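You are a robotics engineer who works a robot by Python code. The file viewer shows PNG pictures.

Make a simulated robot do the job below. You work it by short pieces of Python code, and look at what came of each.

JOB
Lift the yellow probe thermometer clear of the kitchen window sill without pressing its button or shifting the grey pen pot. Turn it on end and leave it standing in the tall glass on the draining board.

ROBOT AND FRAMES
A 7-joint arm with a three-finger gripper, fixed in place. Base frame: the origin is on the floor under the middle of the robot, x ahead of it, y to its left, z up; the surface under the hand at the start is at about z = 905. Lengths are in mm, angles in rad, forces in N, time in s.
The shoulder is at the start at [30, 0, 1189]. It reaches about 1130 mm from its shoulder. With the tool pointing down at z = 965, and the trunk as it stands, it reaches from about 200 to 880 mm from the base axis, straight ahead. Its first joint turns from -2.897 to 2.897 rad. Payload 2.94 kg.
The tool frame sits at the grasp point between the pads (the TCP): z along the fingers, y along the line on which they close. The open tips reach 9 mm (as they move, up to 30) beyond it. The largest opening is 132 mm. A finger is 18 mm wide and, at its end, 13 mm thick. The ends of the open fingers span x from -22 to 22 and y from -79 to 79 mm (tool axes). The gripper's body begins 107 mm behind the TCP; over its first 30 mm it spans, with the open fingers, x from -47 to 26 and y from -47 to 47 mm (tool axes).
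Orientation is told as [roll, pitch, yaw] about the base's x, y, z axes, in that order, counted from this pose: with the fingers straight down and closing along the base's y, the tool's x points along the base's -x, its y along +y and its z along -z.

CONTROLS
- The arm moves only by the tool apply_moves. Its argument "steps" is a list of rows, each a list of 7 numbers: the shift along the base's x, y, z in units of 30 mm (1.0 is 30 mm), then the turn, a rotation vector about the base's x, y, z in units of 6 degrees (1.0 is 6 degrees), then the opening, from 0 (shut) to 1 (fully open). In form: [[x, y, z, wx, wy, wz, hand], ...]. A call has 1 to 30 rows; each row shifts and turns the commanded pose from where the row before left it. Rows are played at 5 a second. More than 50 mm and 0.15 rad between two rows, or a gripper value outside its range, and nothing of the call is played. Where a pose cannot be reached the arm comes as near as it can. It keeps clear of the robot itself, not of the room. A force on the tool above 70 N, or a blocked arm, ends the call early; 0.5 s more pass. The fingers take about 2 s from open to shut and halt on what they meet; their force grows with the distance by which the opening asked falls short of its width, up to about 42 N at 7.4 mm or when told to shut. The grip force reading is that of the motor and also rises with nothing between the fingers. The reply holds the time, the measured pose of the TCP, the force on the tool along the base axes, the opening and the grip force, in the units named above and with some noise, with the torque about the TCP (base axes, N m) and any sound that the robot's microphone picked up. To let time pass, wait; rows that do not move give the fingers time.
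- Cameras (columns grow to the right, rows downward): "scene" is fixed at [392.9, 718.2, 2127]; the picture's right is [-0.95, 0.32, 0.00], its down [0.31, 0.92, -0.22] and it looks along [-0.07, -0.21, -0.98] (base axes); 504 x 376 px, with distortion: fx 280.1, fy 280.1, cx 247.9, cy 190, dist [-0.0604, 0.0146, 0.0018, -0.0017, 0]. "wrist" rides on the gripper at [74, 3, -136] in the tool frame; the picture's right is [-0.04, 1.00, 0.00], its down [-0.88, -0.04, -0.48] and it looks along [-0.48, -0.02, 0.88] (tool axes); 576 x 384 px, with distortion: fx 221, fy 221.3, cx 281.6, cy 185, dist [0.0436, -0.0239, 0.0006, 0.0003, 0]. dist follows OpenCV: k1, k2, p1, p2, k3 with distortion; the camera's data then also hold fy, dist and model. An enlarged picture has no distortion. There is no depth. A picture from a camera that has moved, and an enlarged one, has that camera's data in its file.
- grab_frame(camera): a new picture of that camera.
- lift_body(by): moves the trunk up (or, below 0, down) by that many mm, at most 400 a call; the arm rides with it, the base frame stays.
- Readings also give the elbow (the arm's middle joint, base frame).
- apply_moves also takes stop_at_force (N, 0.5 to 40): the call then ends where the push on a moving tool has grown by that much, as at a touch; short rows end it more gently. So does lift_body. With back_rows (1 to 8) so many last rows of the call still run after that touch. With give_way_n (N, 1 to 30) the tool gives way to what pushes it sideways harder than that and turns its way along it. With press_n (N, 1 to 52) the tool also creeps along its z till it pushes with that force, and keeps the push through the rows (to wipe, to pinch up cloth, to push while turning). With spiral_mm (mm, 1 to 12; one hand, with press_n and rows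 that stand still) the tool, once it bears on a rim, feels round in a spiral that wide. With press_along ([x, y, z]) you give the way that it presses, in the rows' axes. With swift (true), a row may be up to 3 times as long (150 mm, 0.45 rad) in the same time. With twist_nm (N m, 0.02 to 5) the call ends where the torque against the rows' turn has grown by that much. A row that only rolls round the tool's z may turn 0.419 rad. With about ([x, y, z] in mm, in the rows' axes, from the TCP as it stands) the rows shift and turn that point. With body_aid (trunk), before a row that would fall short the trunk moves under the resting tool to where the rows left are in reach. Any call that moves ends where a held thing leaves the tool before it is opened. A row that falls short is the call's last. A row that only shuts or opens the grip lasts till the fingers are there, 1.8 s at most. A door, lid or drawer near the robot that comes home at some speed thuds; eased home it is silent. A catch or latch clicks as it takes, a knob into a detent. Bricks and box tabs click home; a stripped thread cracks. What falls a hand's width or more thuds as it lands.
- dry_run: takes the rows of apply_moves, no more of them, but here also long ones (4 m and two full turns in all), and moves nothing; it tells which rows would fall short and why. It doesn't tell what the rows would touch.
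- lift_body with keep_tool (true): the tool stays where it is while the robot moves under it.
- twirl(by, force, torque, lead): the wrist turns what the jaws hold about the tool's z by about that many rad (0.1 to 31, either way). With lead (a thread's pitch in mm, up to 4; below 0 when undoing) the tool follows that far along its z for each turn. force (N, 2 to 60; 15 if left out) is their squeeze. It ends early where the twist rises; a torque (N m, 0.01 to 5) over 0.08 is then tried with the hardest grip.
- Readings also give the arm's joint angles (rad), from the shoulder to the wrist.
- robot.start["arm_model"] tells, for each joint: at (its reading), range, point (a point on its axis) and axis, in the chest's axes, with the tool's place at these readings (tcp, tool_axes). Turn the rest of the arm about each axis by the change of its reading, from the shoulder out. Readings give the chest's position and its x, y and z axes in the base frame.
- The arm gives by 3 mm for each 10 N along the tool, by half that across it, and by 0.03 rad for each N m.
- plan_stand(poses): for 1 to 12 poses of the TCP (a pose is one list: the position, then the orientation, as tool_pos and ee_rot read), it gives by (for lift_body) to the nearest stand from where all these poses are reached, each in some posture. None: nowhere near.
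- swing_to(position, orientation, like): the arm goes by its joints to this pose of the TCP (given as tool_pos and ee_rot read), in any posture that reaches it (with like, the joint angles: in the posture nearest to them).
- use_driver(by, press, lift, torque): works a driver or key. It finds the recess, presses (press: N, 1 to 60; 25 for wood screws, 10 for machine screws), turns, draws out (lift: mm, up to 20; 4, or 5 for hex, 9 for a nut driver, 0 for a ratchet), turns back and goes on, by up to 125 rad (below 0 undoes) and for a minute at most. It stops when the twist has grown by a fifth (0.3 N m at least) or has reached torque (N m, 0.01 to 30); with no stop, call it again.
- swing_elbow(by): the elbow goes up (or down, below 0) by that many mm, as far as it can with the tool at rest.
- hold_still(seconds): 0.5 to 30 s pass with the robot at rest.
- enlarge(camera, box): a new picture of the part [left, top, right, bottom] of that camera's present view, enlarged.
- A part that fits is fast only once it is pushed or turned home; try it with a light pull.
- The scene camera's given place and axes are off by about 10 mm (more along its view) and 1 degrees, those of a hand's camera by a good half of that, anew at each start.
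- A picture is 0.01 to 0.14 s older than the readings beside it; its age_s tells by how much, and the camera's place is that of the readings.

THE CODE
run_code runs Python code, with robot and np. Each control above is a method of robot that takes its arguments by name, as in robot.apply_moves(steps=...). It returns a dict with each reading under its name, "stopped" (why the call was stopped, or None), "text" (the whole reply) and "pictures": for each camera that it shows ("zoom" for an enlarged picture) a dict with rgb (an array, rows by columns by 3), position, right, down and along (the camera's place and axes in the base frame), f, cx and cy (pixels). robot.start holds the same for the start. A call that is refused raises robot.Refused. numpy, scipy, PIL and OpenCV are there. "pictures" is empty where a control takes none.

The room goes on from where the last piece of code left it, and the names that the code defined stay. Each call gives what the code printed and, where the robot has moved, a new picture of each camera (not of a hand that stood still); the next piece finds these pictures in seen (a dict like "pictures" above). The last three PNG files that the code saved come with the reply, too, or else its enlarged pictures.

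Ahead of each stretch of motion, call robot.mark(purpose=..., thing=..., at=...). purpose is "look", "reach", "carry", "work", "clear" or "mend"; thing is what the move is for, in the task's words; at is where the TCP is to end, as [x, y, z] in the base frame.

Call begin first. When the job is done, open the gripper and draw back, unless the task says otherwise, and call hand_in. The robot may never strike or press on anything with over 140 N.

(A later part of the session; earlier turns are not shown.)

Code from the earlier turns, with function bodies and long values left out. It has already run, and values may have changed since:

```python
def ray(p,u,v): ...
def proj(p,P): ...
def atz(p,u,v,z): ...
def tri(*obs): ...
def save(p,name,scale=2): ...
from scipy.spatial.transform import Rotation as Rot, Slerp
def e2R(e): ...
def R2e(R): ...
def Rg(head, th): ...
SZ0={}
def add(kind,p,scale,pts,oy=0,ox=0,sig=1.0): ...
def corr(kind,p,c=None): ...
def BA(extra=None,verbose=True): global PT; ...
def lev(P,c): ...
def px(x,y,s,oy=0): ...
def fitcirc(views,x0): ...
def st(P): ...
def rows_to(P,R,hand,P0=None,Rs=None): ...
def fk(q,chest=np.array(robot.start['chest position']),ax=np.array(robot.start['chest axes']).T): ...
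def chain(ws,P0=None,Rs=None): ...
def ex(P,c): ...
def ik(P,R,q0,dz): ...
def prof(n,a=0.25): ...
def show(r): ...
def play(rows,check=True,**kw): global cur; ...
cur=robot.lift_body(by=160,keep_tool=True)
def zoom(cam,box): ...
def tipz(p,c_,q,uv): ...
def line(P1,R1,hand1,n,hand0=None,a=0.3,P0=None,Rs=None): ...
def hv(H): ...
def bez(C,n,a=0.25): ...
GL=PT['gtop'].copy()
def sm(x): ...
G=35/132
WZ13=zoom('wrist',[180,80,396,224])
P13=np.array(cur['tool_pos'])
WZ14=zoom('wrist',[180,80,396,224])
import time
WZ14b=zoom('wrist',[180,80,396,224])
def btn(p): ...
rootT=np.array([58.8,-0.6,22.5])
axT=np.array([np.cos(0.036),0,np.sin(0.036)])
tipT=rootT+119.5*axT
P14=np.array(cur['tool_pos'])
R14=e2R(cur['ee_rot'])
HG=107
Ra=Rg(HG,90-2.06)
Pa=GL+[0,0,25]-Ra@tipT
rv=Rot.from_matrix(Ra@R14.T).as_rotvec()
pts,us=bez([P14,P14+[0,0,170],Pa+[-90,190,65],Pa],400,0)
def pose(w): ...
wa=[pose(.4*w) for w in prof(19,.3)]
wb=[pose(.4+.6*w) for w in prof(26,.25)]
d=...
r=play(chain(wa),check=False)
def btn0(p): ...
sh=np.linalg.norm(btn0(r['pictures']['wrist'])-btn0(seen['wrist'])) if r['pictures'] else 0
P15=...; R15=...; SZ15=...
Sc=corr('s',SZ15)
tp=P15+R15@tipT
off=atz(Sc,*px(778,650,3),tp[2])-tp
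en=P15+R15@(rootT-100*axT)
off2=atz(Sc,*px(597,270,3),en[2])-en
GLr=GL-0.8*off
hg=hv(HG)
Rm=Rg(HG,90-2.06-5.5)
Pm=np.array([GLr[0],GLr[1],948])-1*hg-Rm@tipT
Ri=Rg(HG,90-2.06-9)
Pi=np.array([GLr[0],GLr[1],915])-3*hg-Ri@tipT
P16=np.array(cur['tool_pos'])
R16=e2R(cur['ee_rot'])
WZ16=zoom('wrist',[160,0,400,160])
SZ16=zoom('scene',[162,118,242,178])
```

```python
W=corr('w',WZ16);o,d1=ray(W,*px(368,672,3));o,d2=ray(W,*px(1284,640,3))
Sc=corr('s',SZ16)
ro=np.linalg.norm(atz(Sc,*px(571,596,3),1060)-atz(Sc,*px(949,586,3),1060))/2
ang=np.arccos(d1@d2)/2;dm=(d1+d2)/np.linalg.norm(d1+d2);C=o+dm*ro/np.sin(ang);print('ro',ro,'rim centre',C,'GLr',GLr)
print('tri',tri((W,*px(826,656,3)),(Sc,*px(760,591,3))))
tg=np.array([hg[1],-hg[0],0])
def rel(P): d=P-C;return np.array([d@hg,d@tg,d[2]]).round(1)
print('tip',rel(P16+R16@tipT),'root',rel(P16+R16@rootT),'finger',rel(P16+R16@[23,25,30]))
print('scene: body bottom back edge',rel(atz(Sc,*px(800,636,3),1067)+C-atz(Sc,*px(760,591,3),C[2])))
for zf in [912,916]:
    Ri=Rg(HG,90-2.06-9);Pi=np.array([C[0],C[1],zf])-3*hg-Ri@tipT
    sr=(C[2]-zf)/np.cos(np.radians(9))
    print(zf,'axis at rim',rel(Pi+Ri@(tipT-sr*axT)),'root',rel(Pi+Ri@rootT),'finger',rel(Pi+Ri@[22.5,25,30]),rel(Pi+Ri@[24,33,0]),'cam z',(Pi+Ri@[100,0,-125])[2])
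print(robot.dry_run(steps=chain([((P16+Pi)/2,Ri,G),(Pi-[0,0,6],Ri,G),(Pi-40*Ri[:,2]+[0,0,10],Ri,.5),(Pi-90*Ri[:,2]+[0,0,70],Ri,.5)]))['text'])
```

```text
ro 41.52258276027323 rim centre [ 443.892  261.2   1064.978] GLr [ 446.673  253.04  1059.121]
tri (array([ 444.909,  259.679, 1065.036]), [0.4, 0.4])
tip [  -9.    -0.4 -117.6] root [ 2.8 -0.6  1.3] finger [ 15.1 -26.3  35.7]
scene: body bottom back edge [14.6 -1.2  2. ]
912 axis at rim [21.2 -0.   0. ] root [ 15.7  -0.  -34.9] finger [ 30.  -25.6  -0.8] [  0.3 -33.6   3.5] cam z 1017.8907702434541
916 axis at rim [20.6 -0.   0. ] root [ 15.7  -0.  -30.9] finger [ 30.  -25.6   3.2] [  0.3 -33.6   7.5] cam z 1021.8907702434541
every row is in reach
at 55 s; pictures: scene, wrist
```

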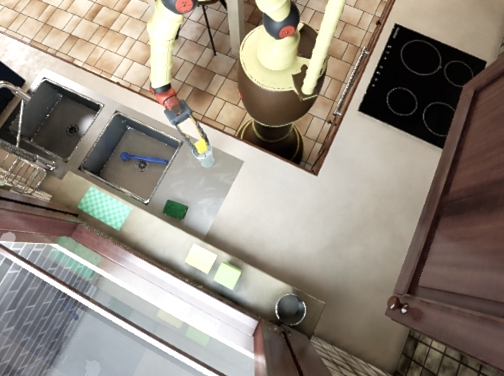

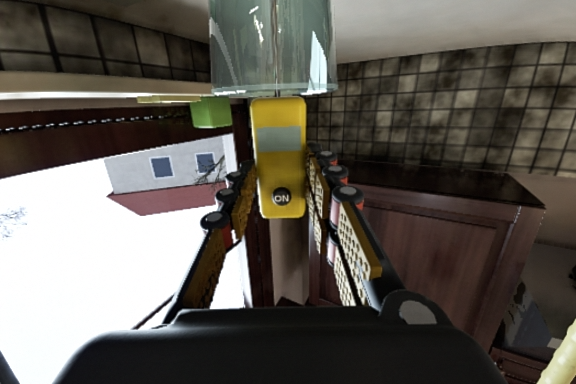

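```python
tp=atz(Sc,*px(838,757,3),947.4)
zm=min(np.arange(860,930,.5),key=lambda z:np.linalg.norm(proj(Sc,[tp[0],tp[1],z])[0]-px(876,838,3)));print('floor',(zm+947.4)/2)
C=np.array([444.7,259.7,1065.])
Ri=Rg(HG,90-2.06-8);Pi=np.array([C[0],C[1],917])-1.2*hg-Ri@tipT
ws=[(P16+(Pi+[0,0,5]-P16)*w,Rot.from_rotvec(Rot.from_matrix(Ri@R16.T).as_rotvec()*w).as_matrix()@R16,G) for w in [.08,.22,.38,.54,.69,.82,.93,1]]
ws+=[(Pi+[0,0,5-0.9*k],Ri,G) for k in range(1,12)]
robot.mark(purpose='carry',thing='yellow probe thermometer',at=[float(x) for x in Pi])
play(chain(ws),stop_at_force=2.5)
cur17=cur;P17=np.array(cur['tool_pos']);R17=e2R(cur['ee_rot']);print('tip',P17+R17@tipT,rel(P17+R17@tipT),'finger',rel(P17+R17@[22.5,25,30]))
WZ17=zoom('wrist',[180,80,396,224]);save(WZ17,'a.png',3)
SZ17=zoom('scene',[162,118,242,178]);save(SZ17,'b.png',3)
```

```text
floor 916.7
max step 4.608035450741076 0.006562999454365999
{'stopped': "stopped in row 14: the force on the tool changed by as much as was asked; the commanded pose now lies on the row's line, as far along as the tool got", 'clock': 58.1, 'tool_pos': [443.7, 261.6, 1099.7], 'ee_rot': [-0.025, -1.396, 1.89], 'force': [0.5, 0.6, -0.2], 'wrist_torque': [-0.02, -0.02, 0.02], 'width': 40.2, 'finger_force': 24.3, 'joint angles': [-0.017, 0.422, 1.056, 1.351, 1.253, 1.487, -2.85], 'chest position': [6.5, 2.1, 1345.5]}
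joints allow a turn about the tool's z of: [5.934, -0.175]
stopped in row 14: the force on the tool changed by as much as was asked; the commanded pose now lies on the row's line, as far along as the tool got
tip [446.357 257.607 919.536] [  -2.5    1.  -145.5] finger [ 27.8 -25.2   7.2]
at 58 s; pictures: scene, wrist, a.png, b.png
```

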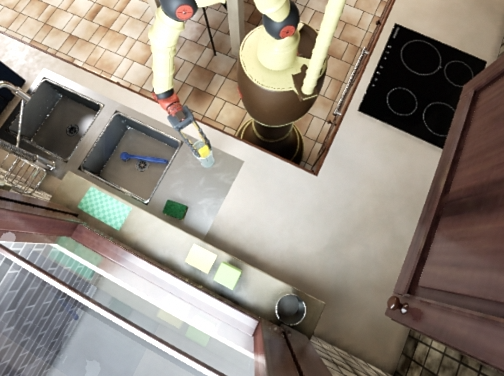

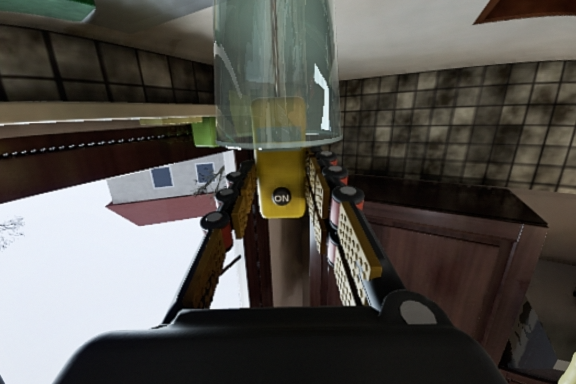

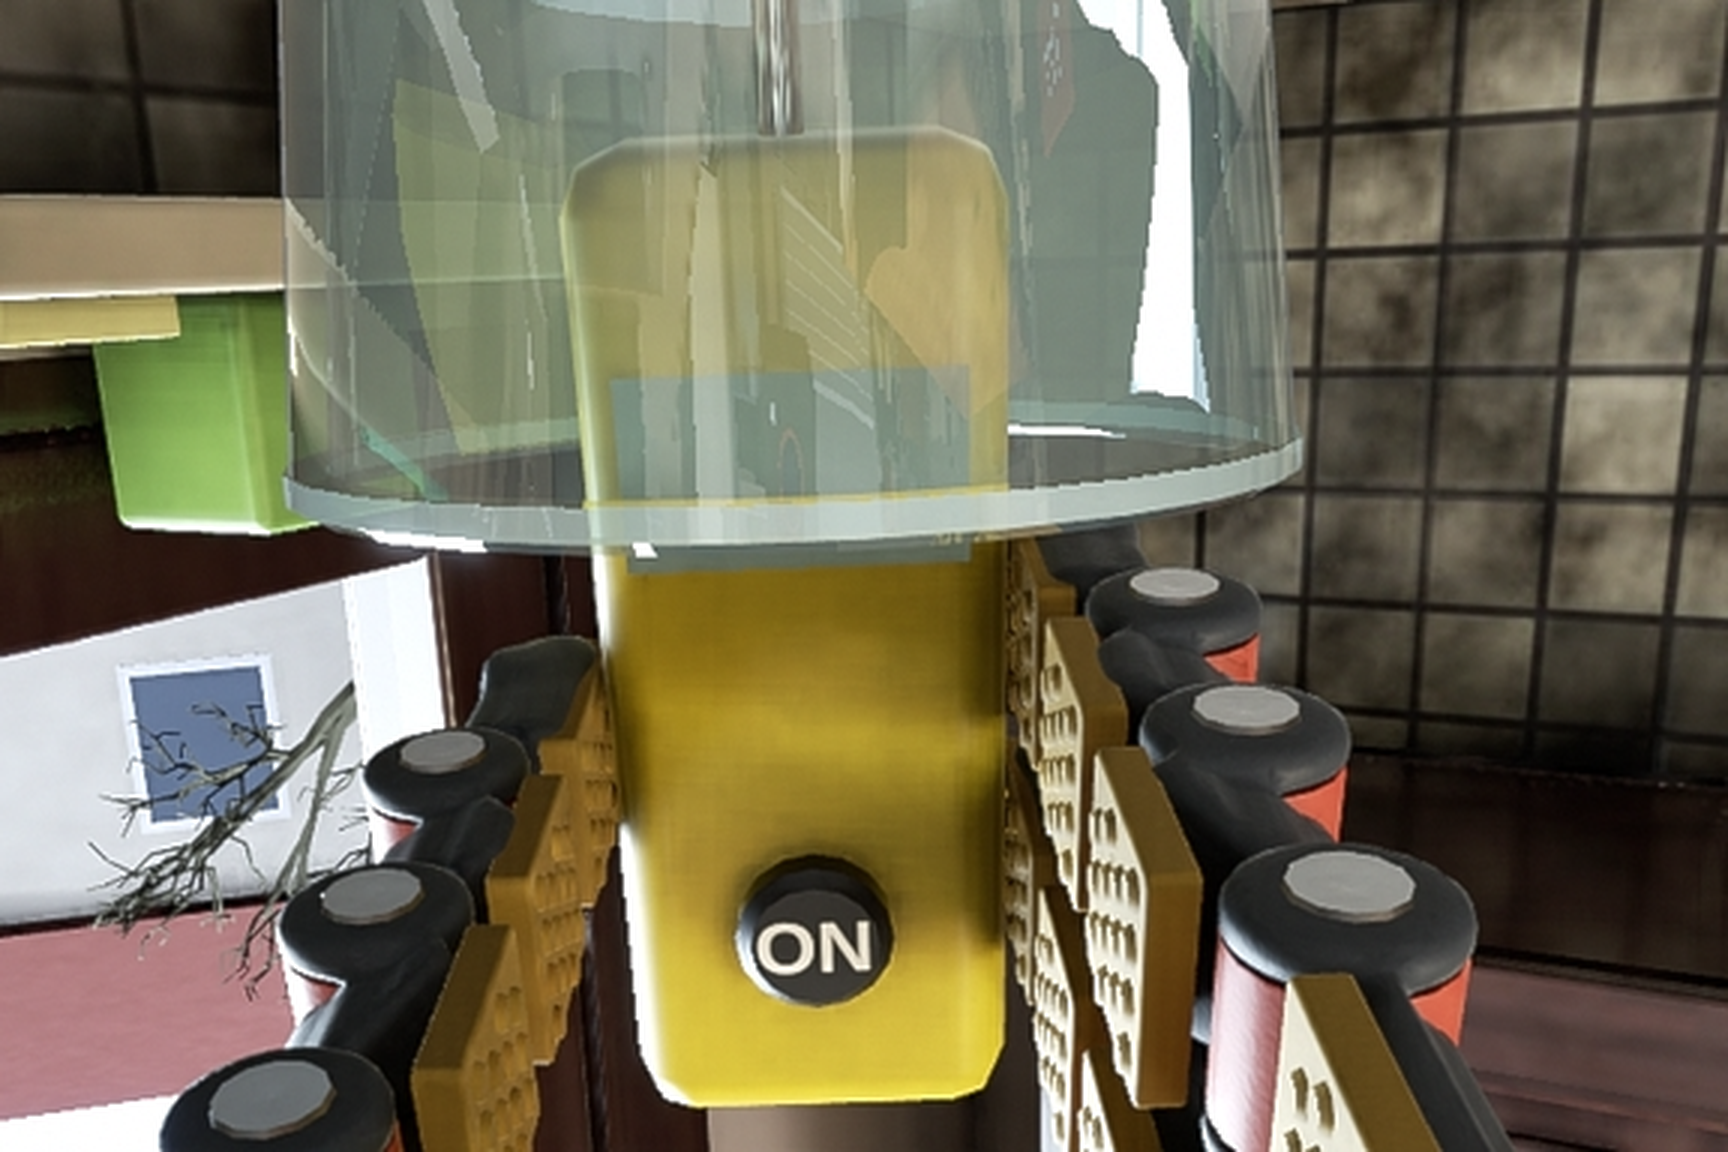

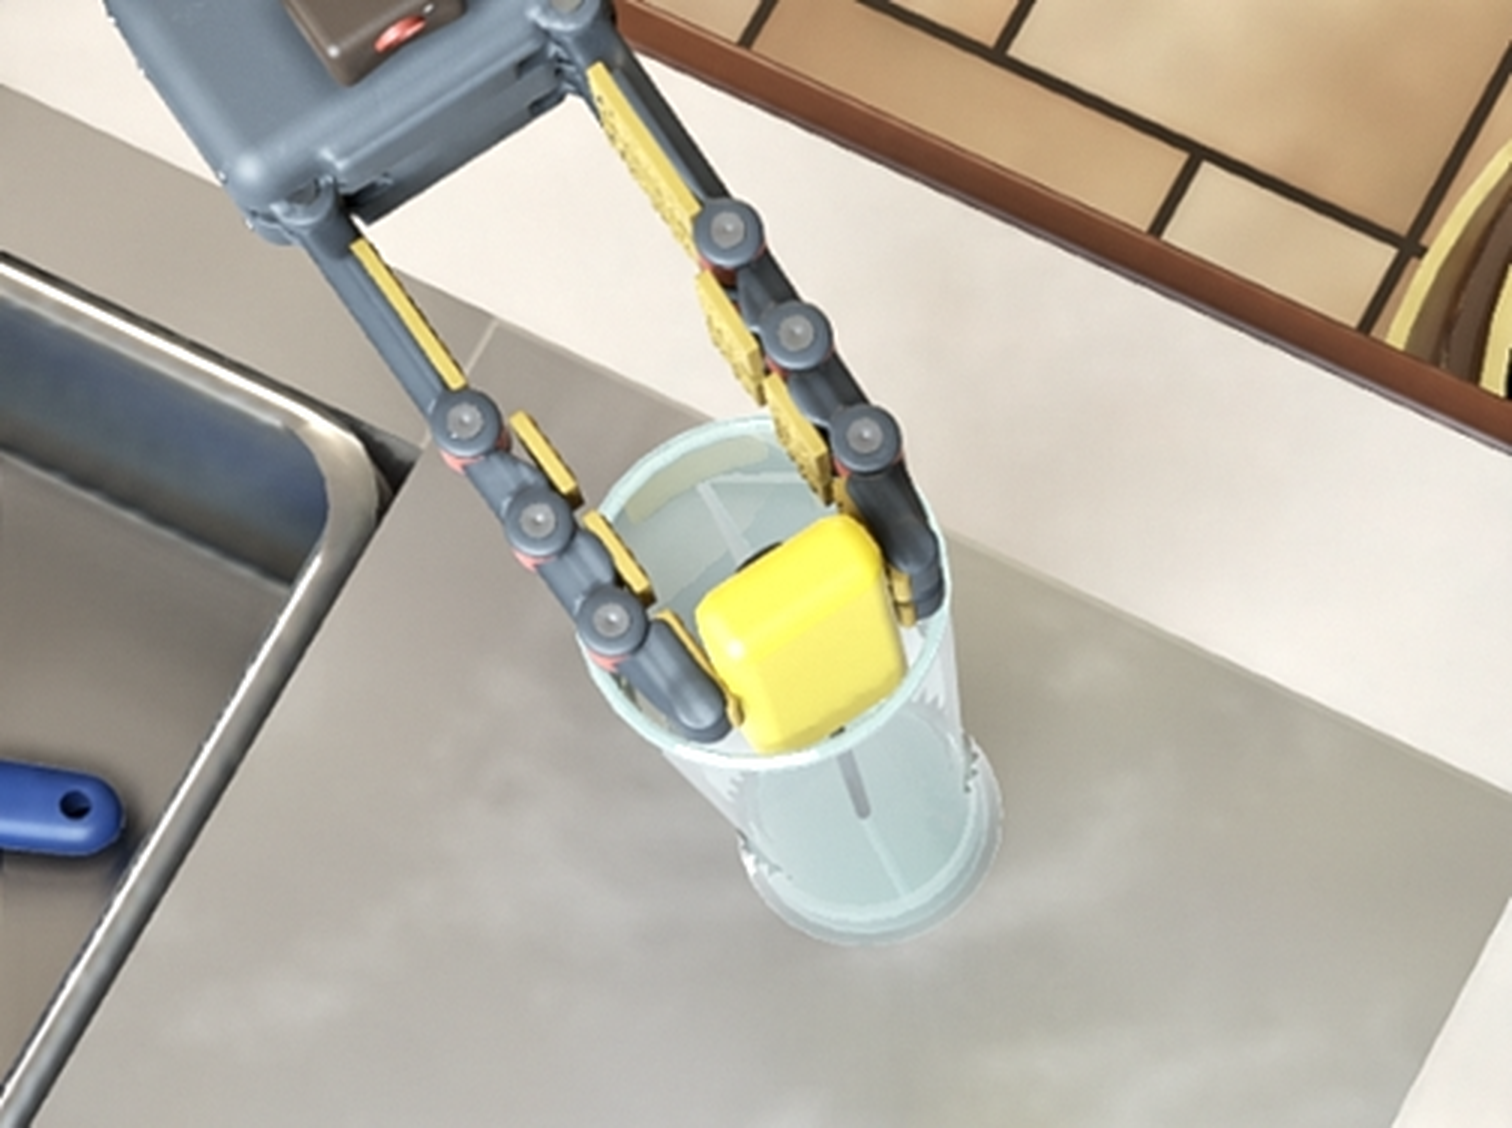

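```python
Pe=P17-110*R17[:,2]+[0,0,55]
robot.mark(purpose='clear',thing='yellow probe thermometer',at=[float(x) for x in Pe])
play([[0,0,0,0,0,0,66/132]],check=False)
SZ18=zoom('scene',[162,118,242,178]);save(SZ18,'b.png',2)
```

```text
max step 0.0 0.0
{'stopped': None, 'clock': 59.0, 'tool_pos': [443.6, 262.1, 1099.9], 'ee_rot': [-0.018, -1.395, 1.883], 'force': [0.8, -0.4, 1.2], 'wrist_torque': [0.01, -0.02, -0.01], 'width': 65.8, 'finger_force': 0.1, 'joint angles': [-0.017, 0.422, 1.056, 1.351, 1.255, 1.487, -2.848], 'chest position': [6.3, 2.0, 1345.5]}
mean force: [0.02, -0.59, -0.39]
joints allow a turn about the tool's z of: [5.934, -0.175]
at 59 s; pictures: scene, wrist, b.png
```

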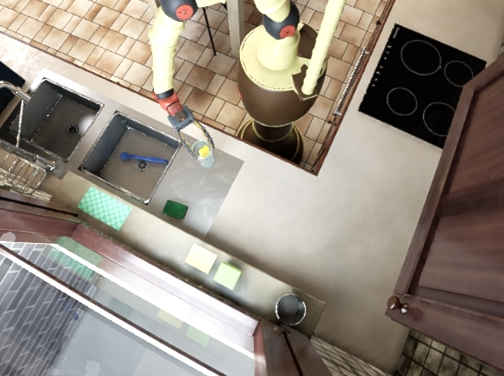

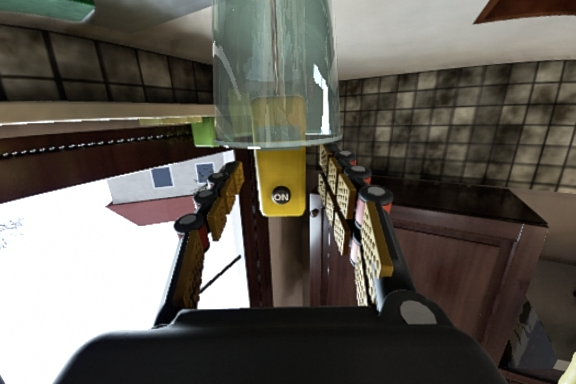

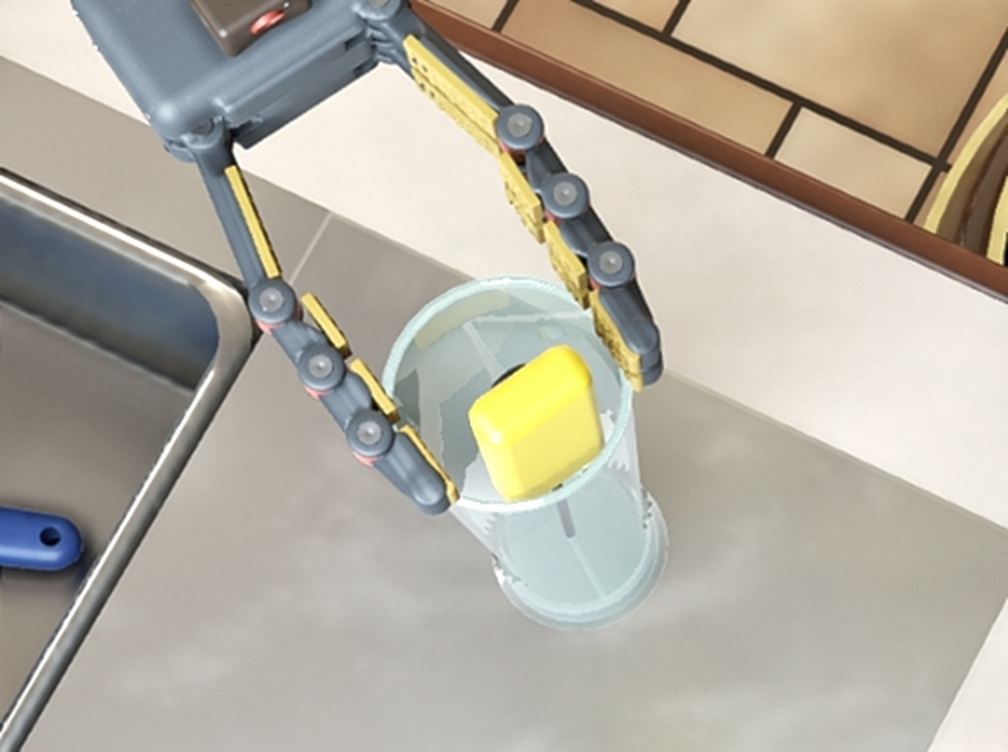

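```python
Rn=e2R(cur['ee_rot']);Pe=np.array(cur['tool_pos'])-140*Rn[:,2]+[0,0,55]
robot.mark(purpose='clear',thing='yellow probe thermometer',at=[float(x) for x in Pe])
play(chain(line(Pe,Rn,1.0,13,hand0=66/132,a=.3)))
SZ19=zoom('scene',[165,125,245,185]);time.sleep(2);SZ20=zoom('scene',[165,125,245,185])
SZp=zoom('scene',[250,268,334,336])
save(np.vstack([np.hstack([SZ0['glass']['rgb'],SZ19['rgb'],SZ20['rgb']]),np.hstack([SZ0['pot']['rgb'],SZp['rgb'],np.abs(SZ0['pot']['rgb'].astype(int)-SZp['rgb']).astype(np.uint8)])]),'b.png',1)
save(zoom('wrist',[200,0,350,100]),'a.png',2)
```

```text
max step 17.131064977325202 0.0
{'stopped': None, 'clock': 62.5, 'tool_pos': [482.6, 130.6, 1179.8], 'ee_rot': [0.0, -1.395, 1.868], 'force': [1.1, 0.1, -0.3], 'wrist_torque': [-0.01, 0.0, 0.01], 'width': 131.4, 'finger_force': 0.1, 'joint angles': [0.23, 0.356, 0.956, 1.333, 1.025, 1.649, -2.721], 'chest position': [6.2, 0.8, 1345.8]}
joints allow a turn about the tool's z of: [5.76, -0.349]
at 63 s; pictures: scene, wrist, b.png, a.png
```

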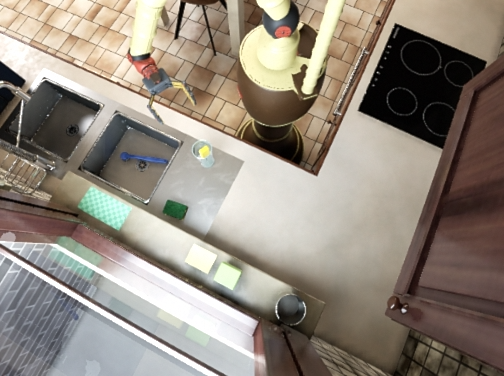

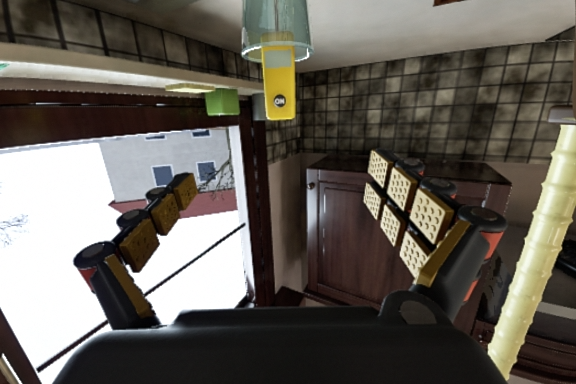

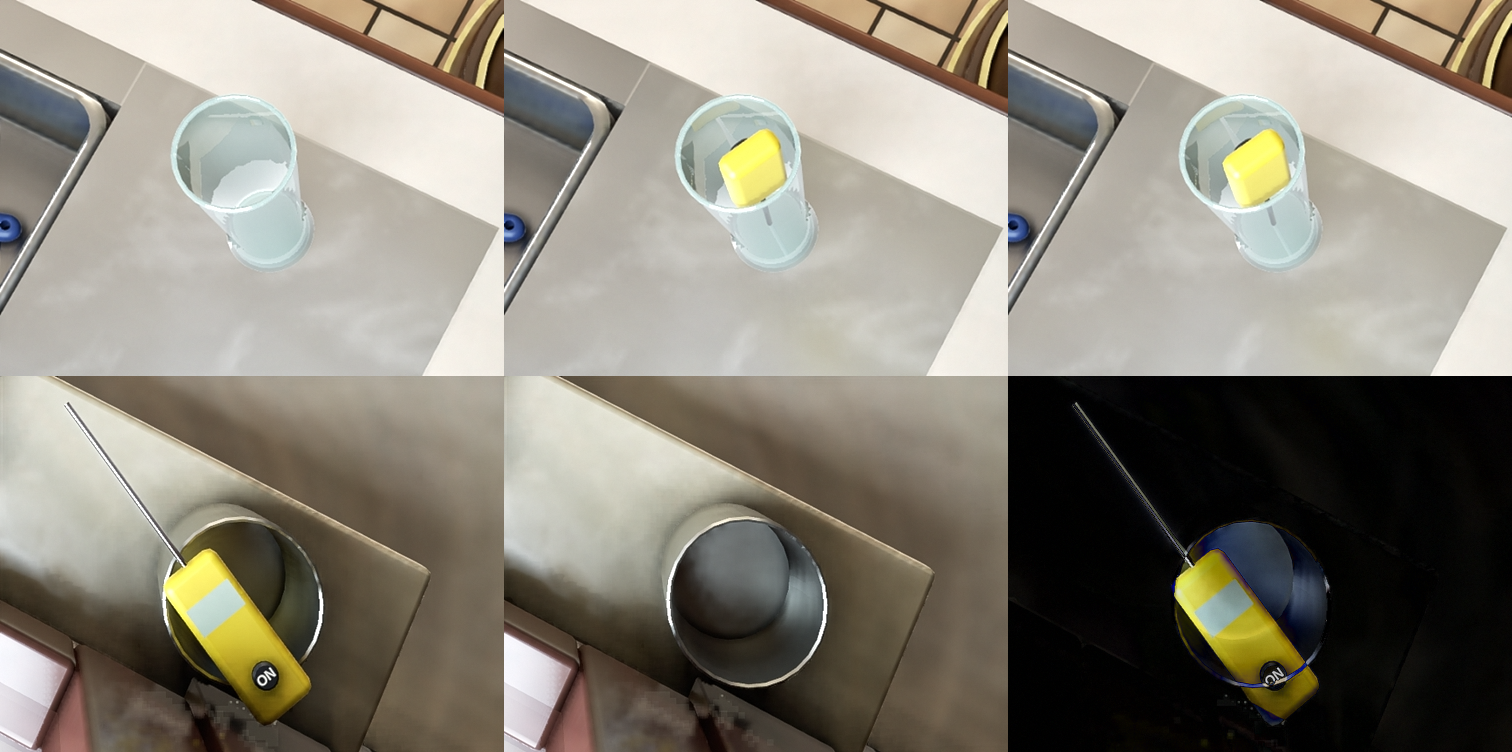

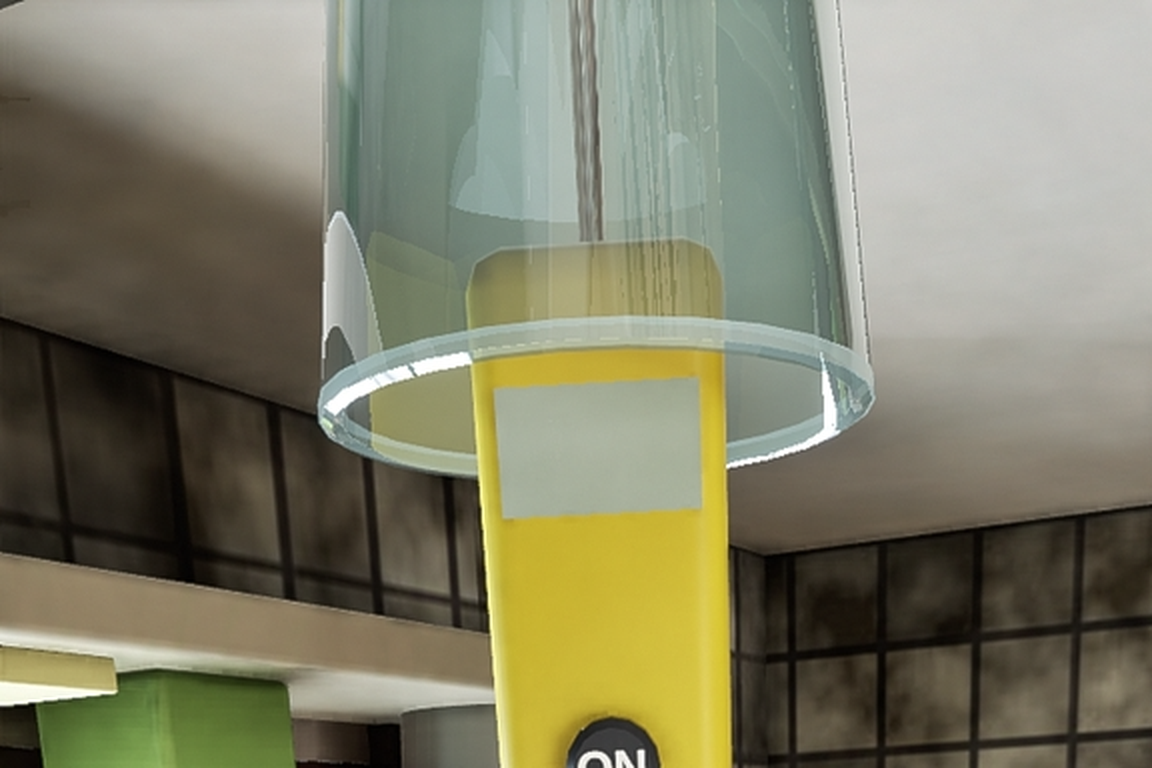

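Request:
hand_in()

```text
Handed in.
```

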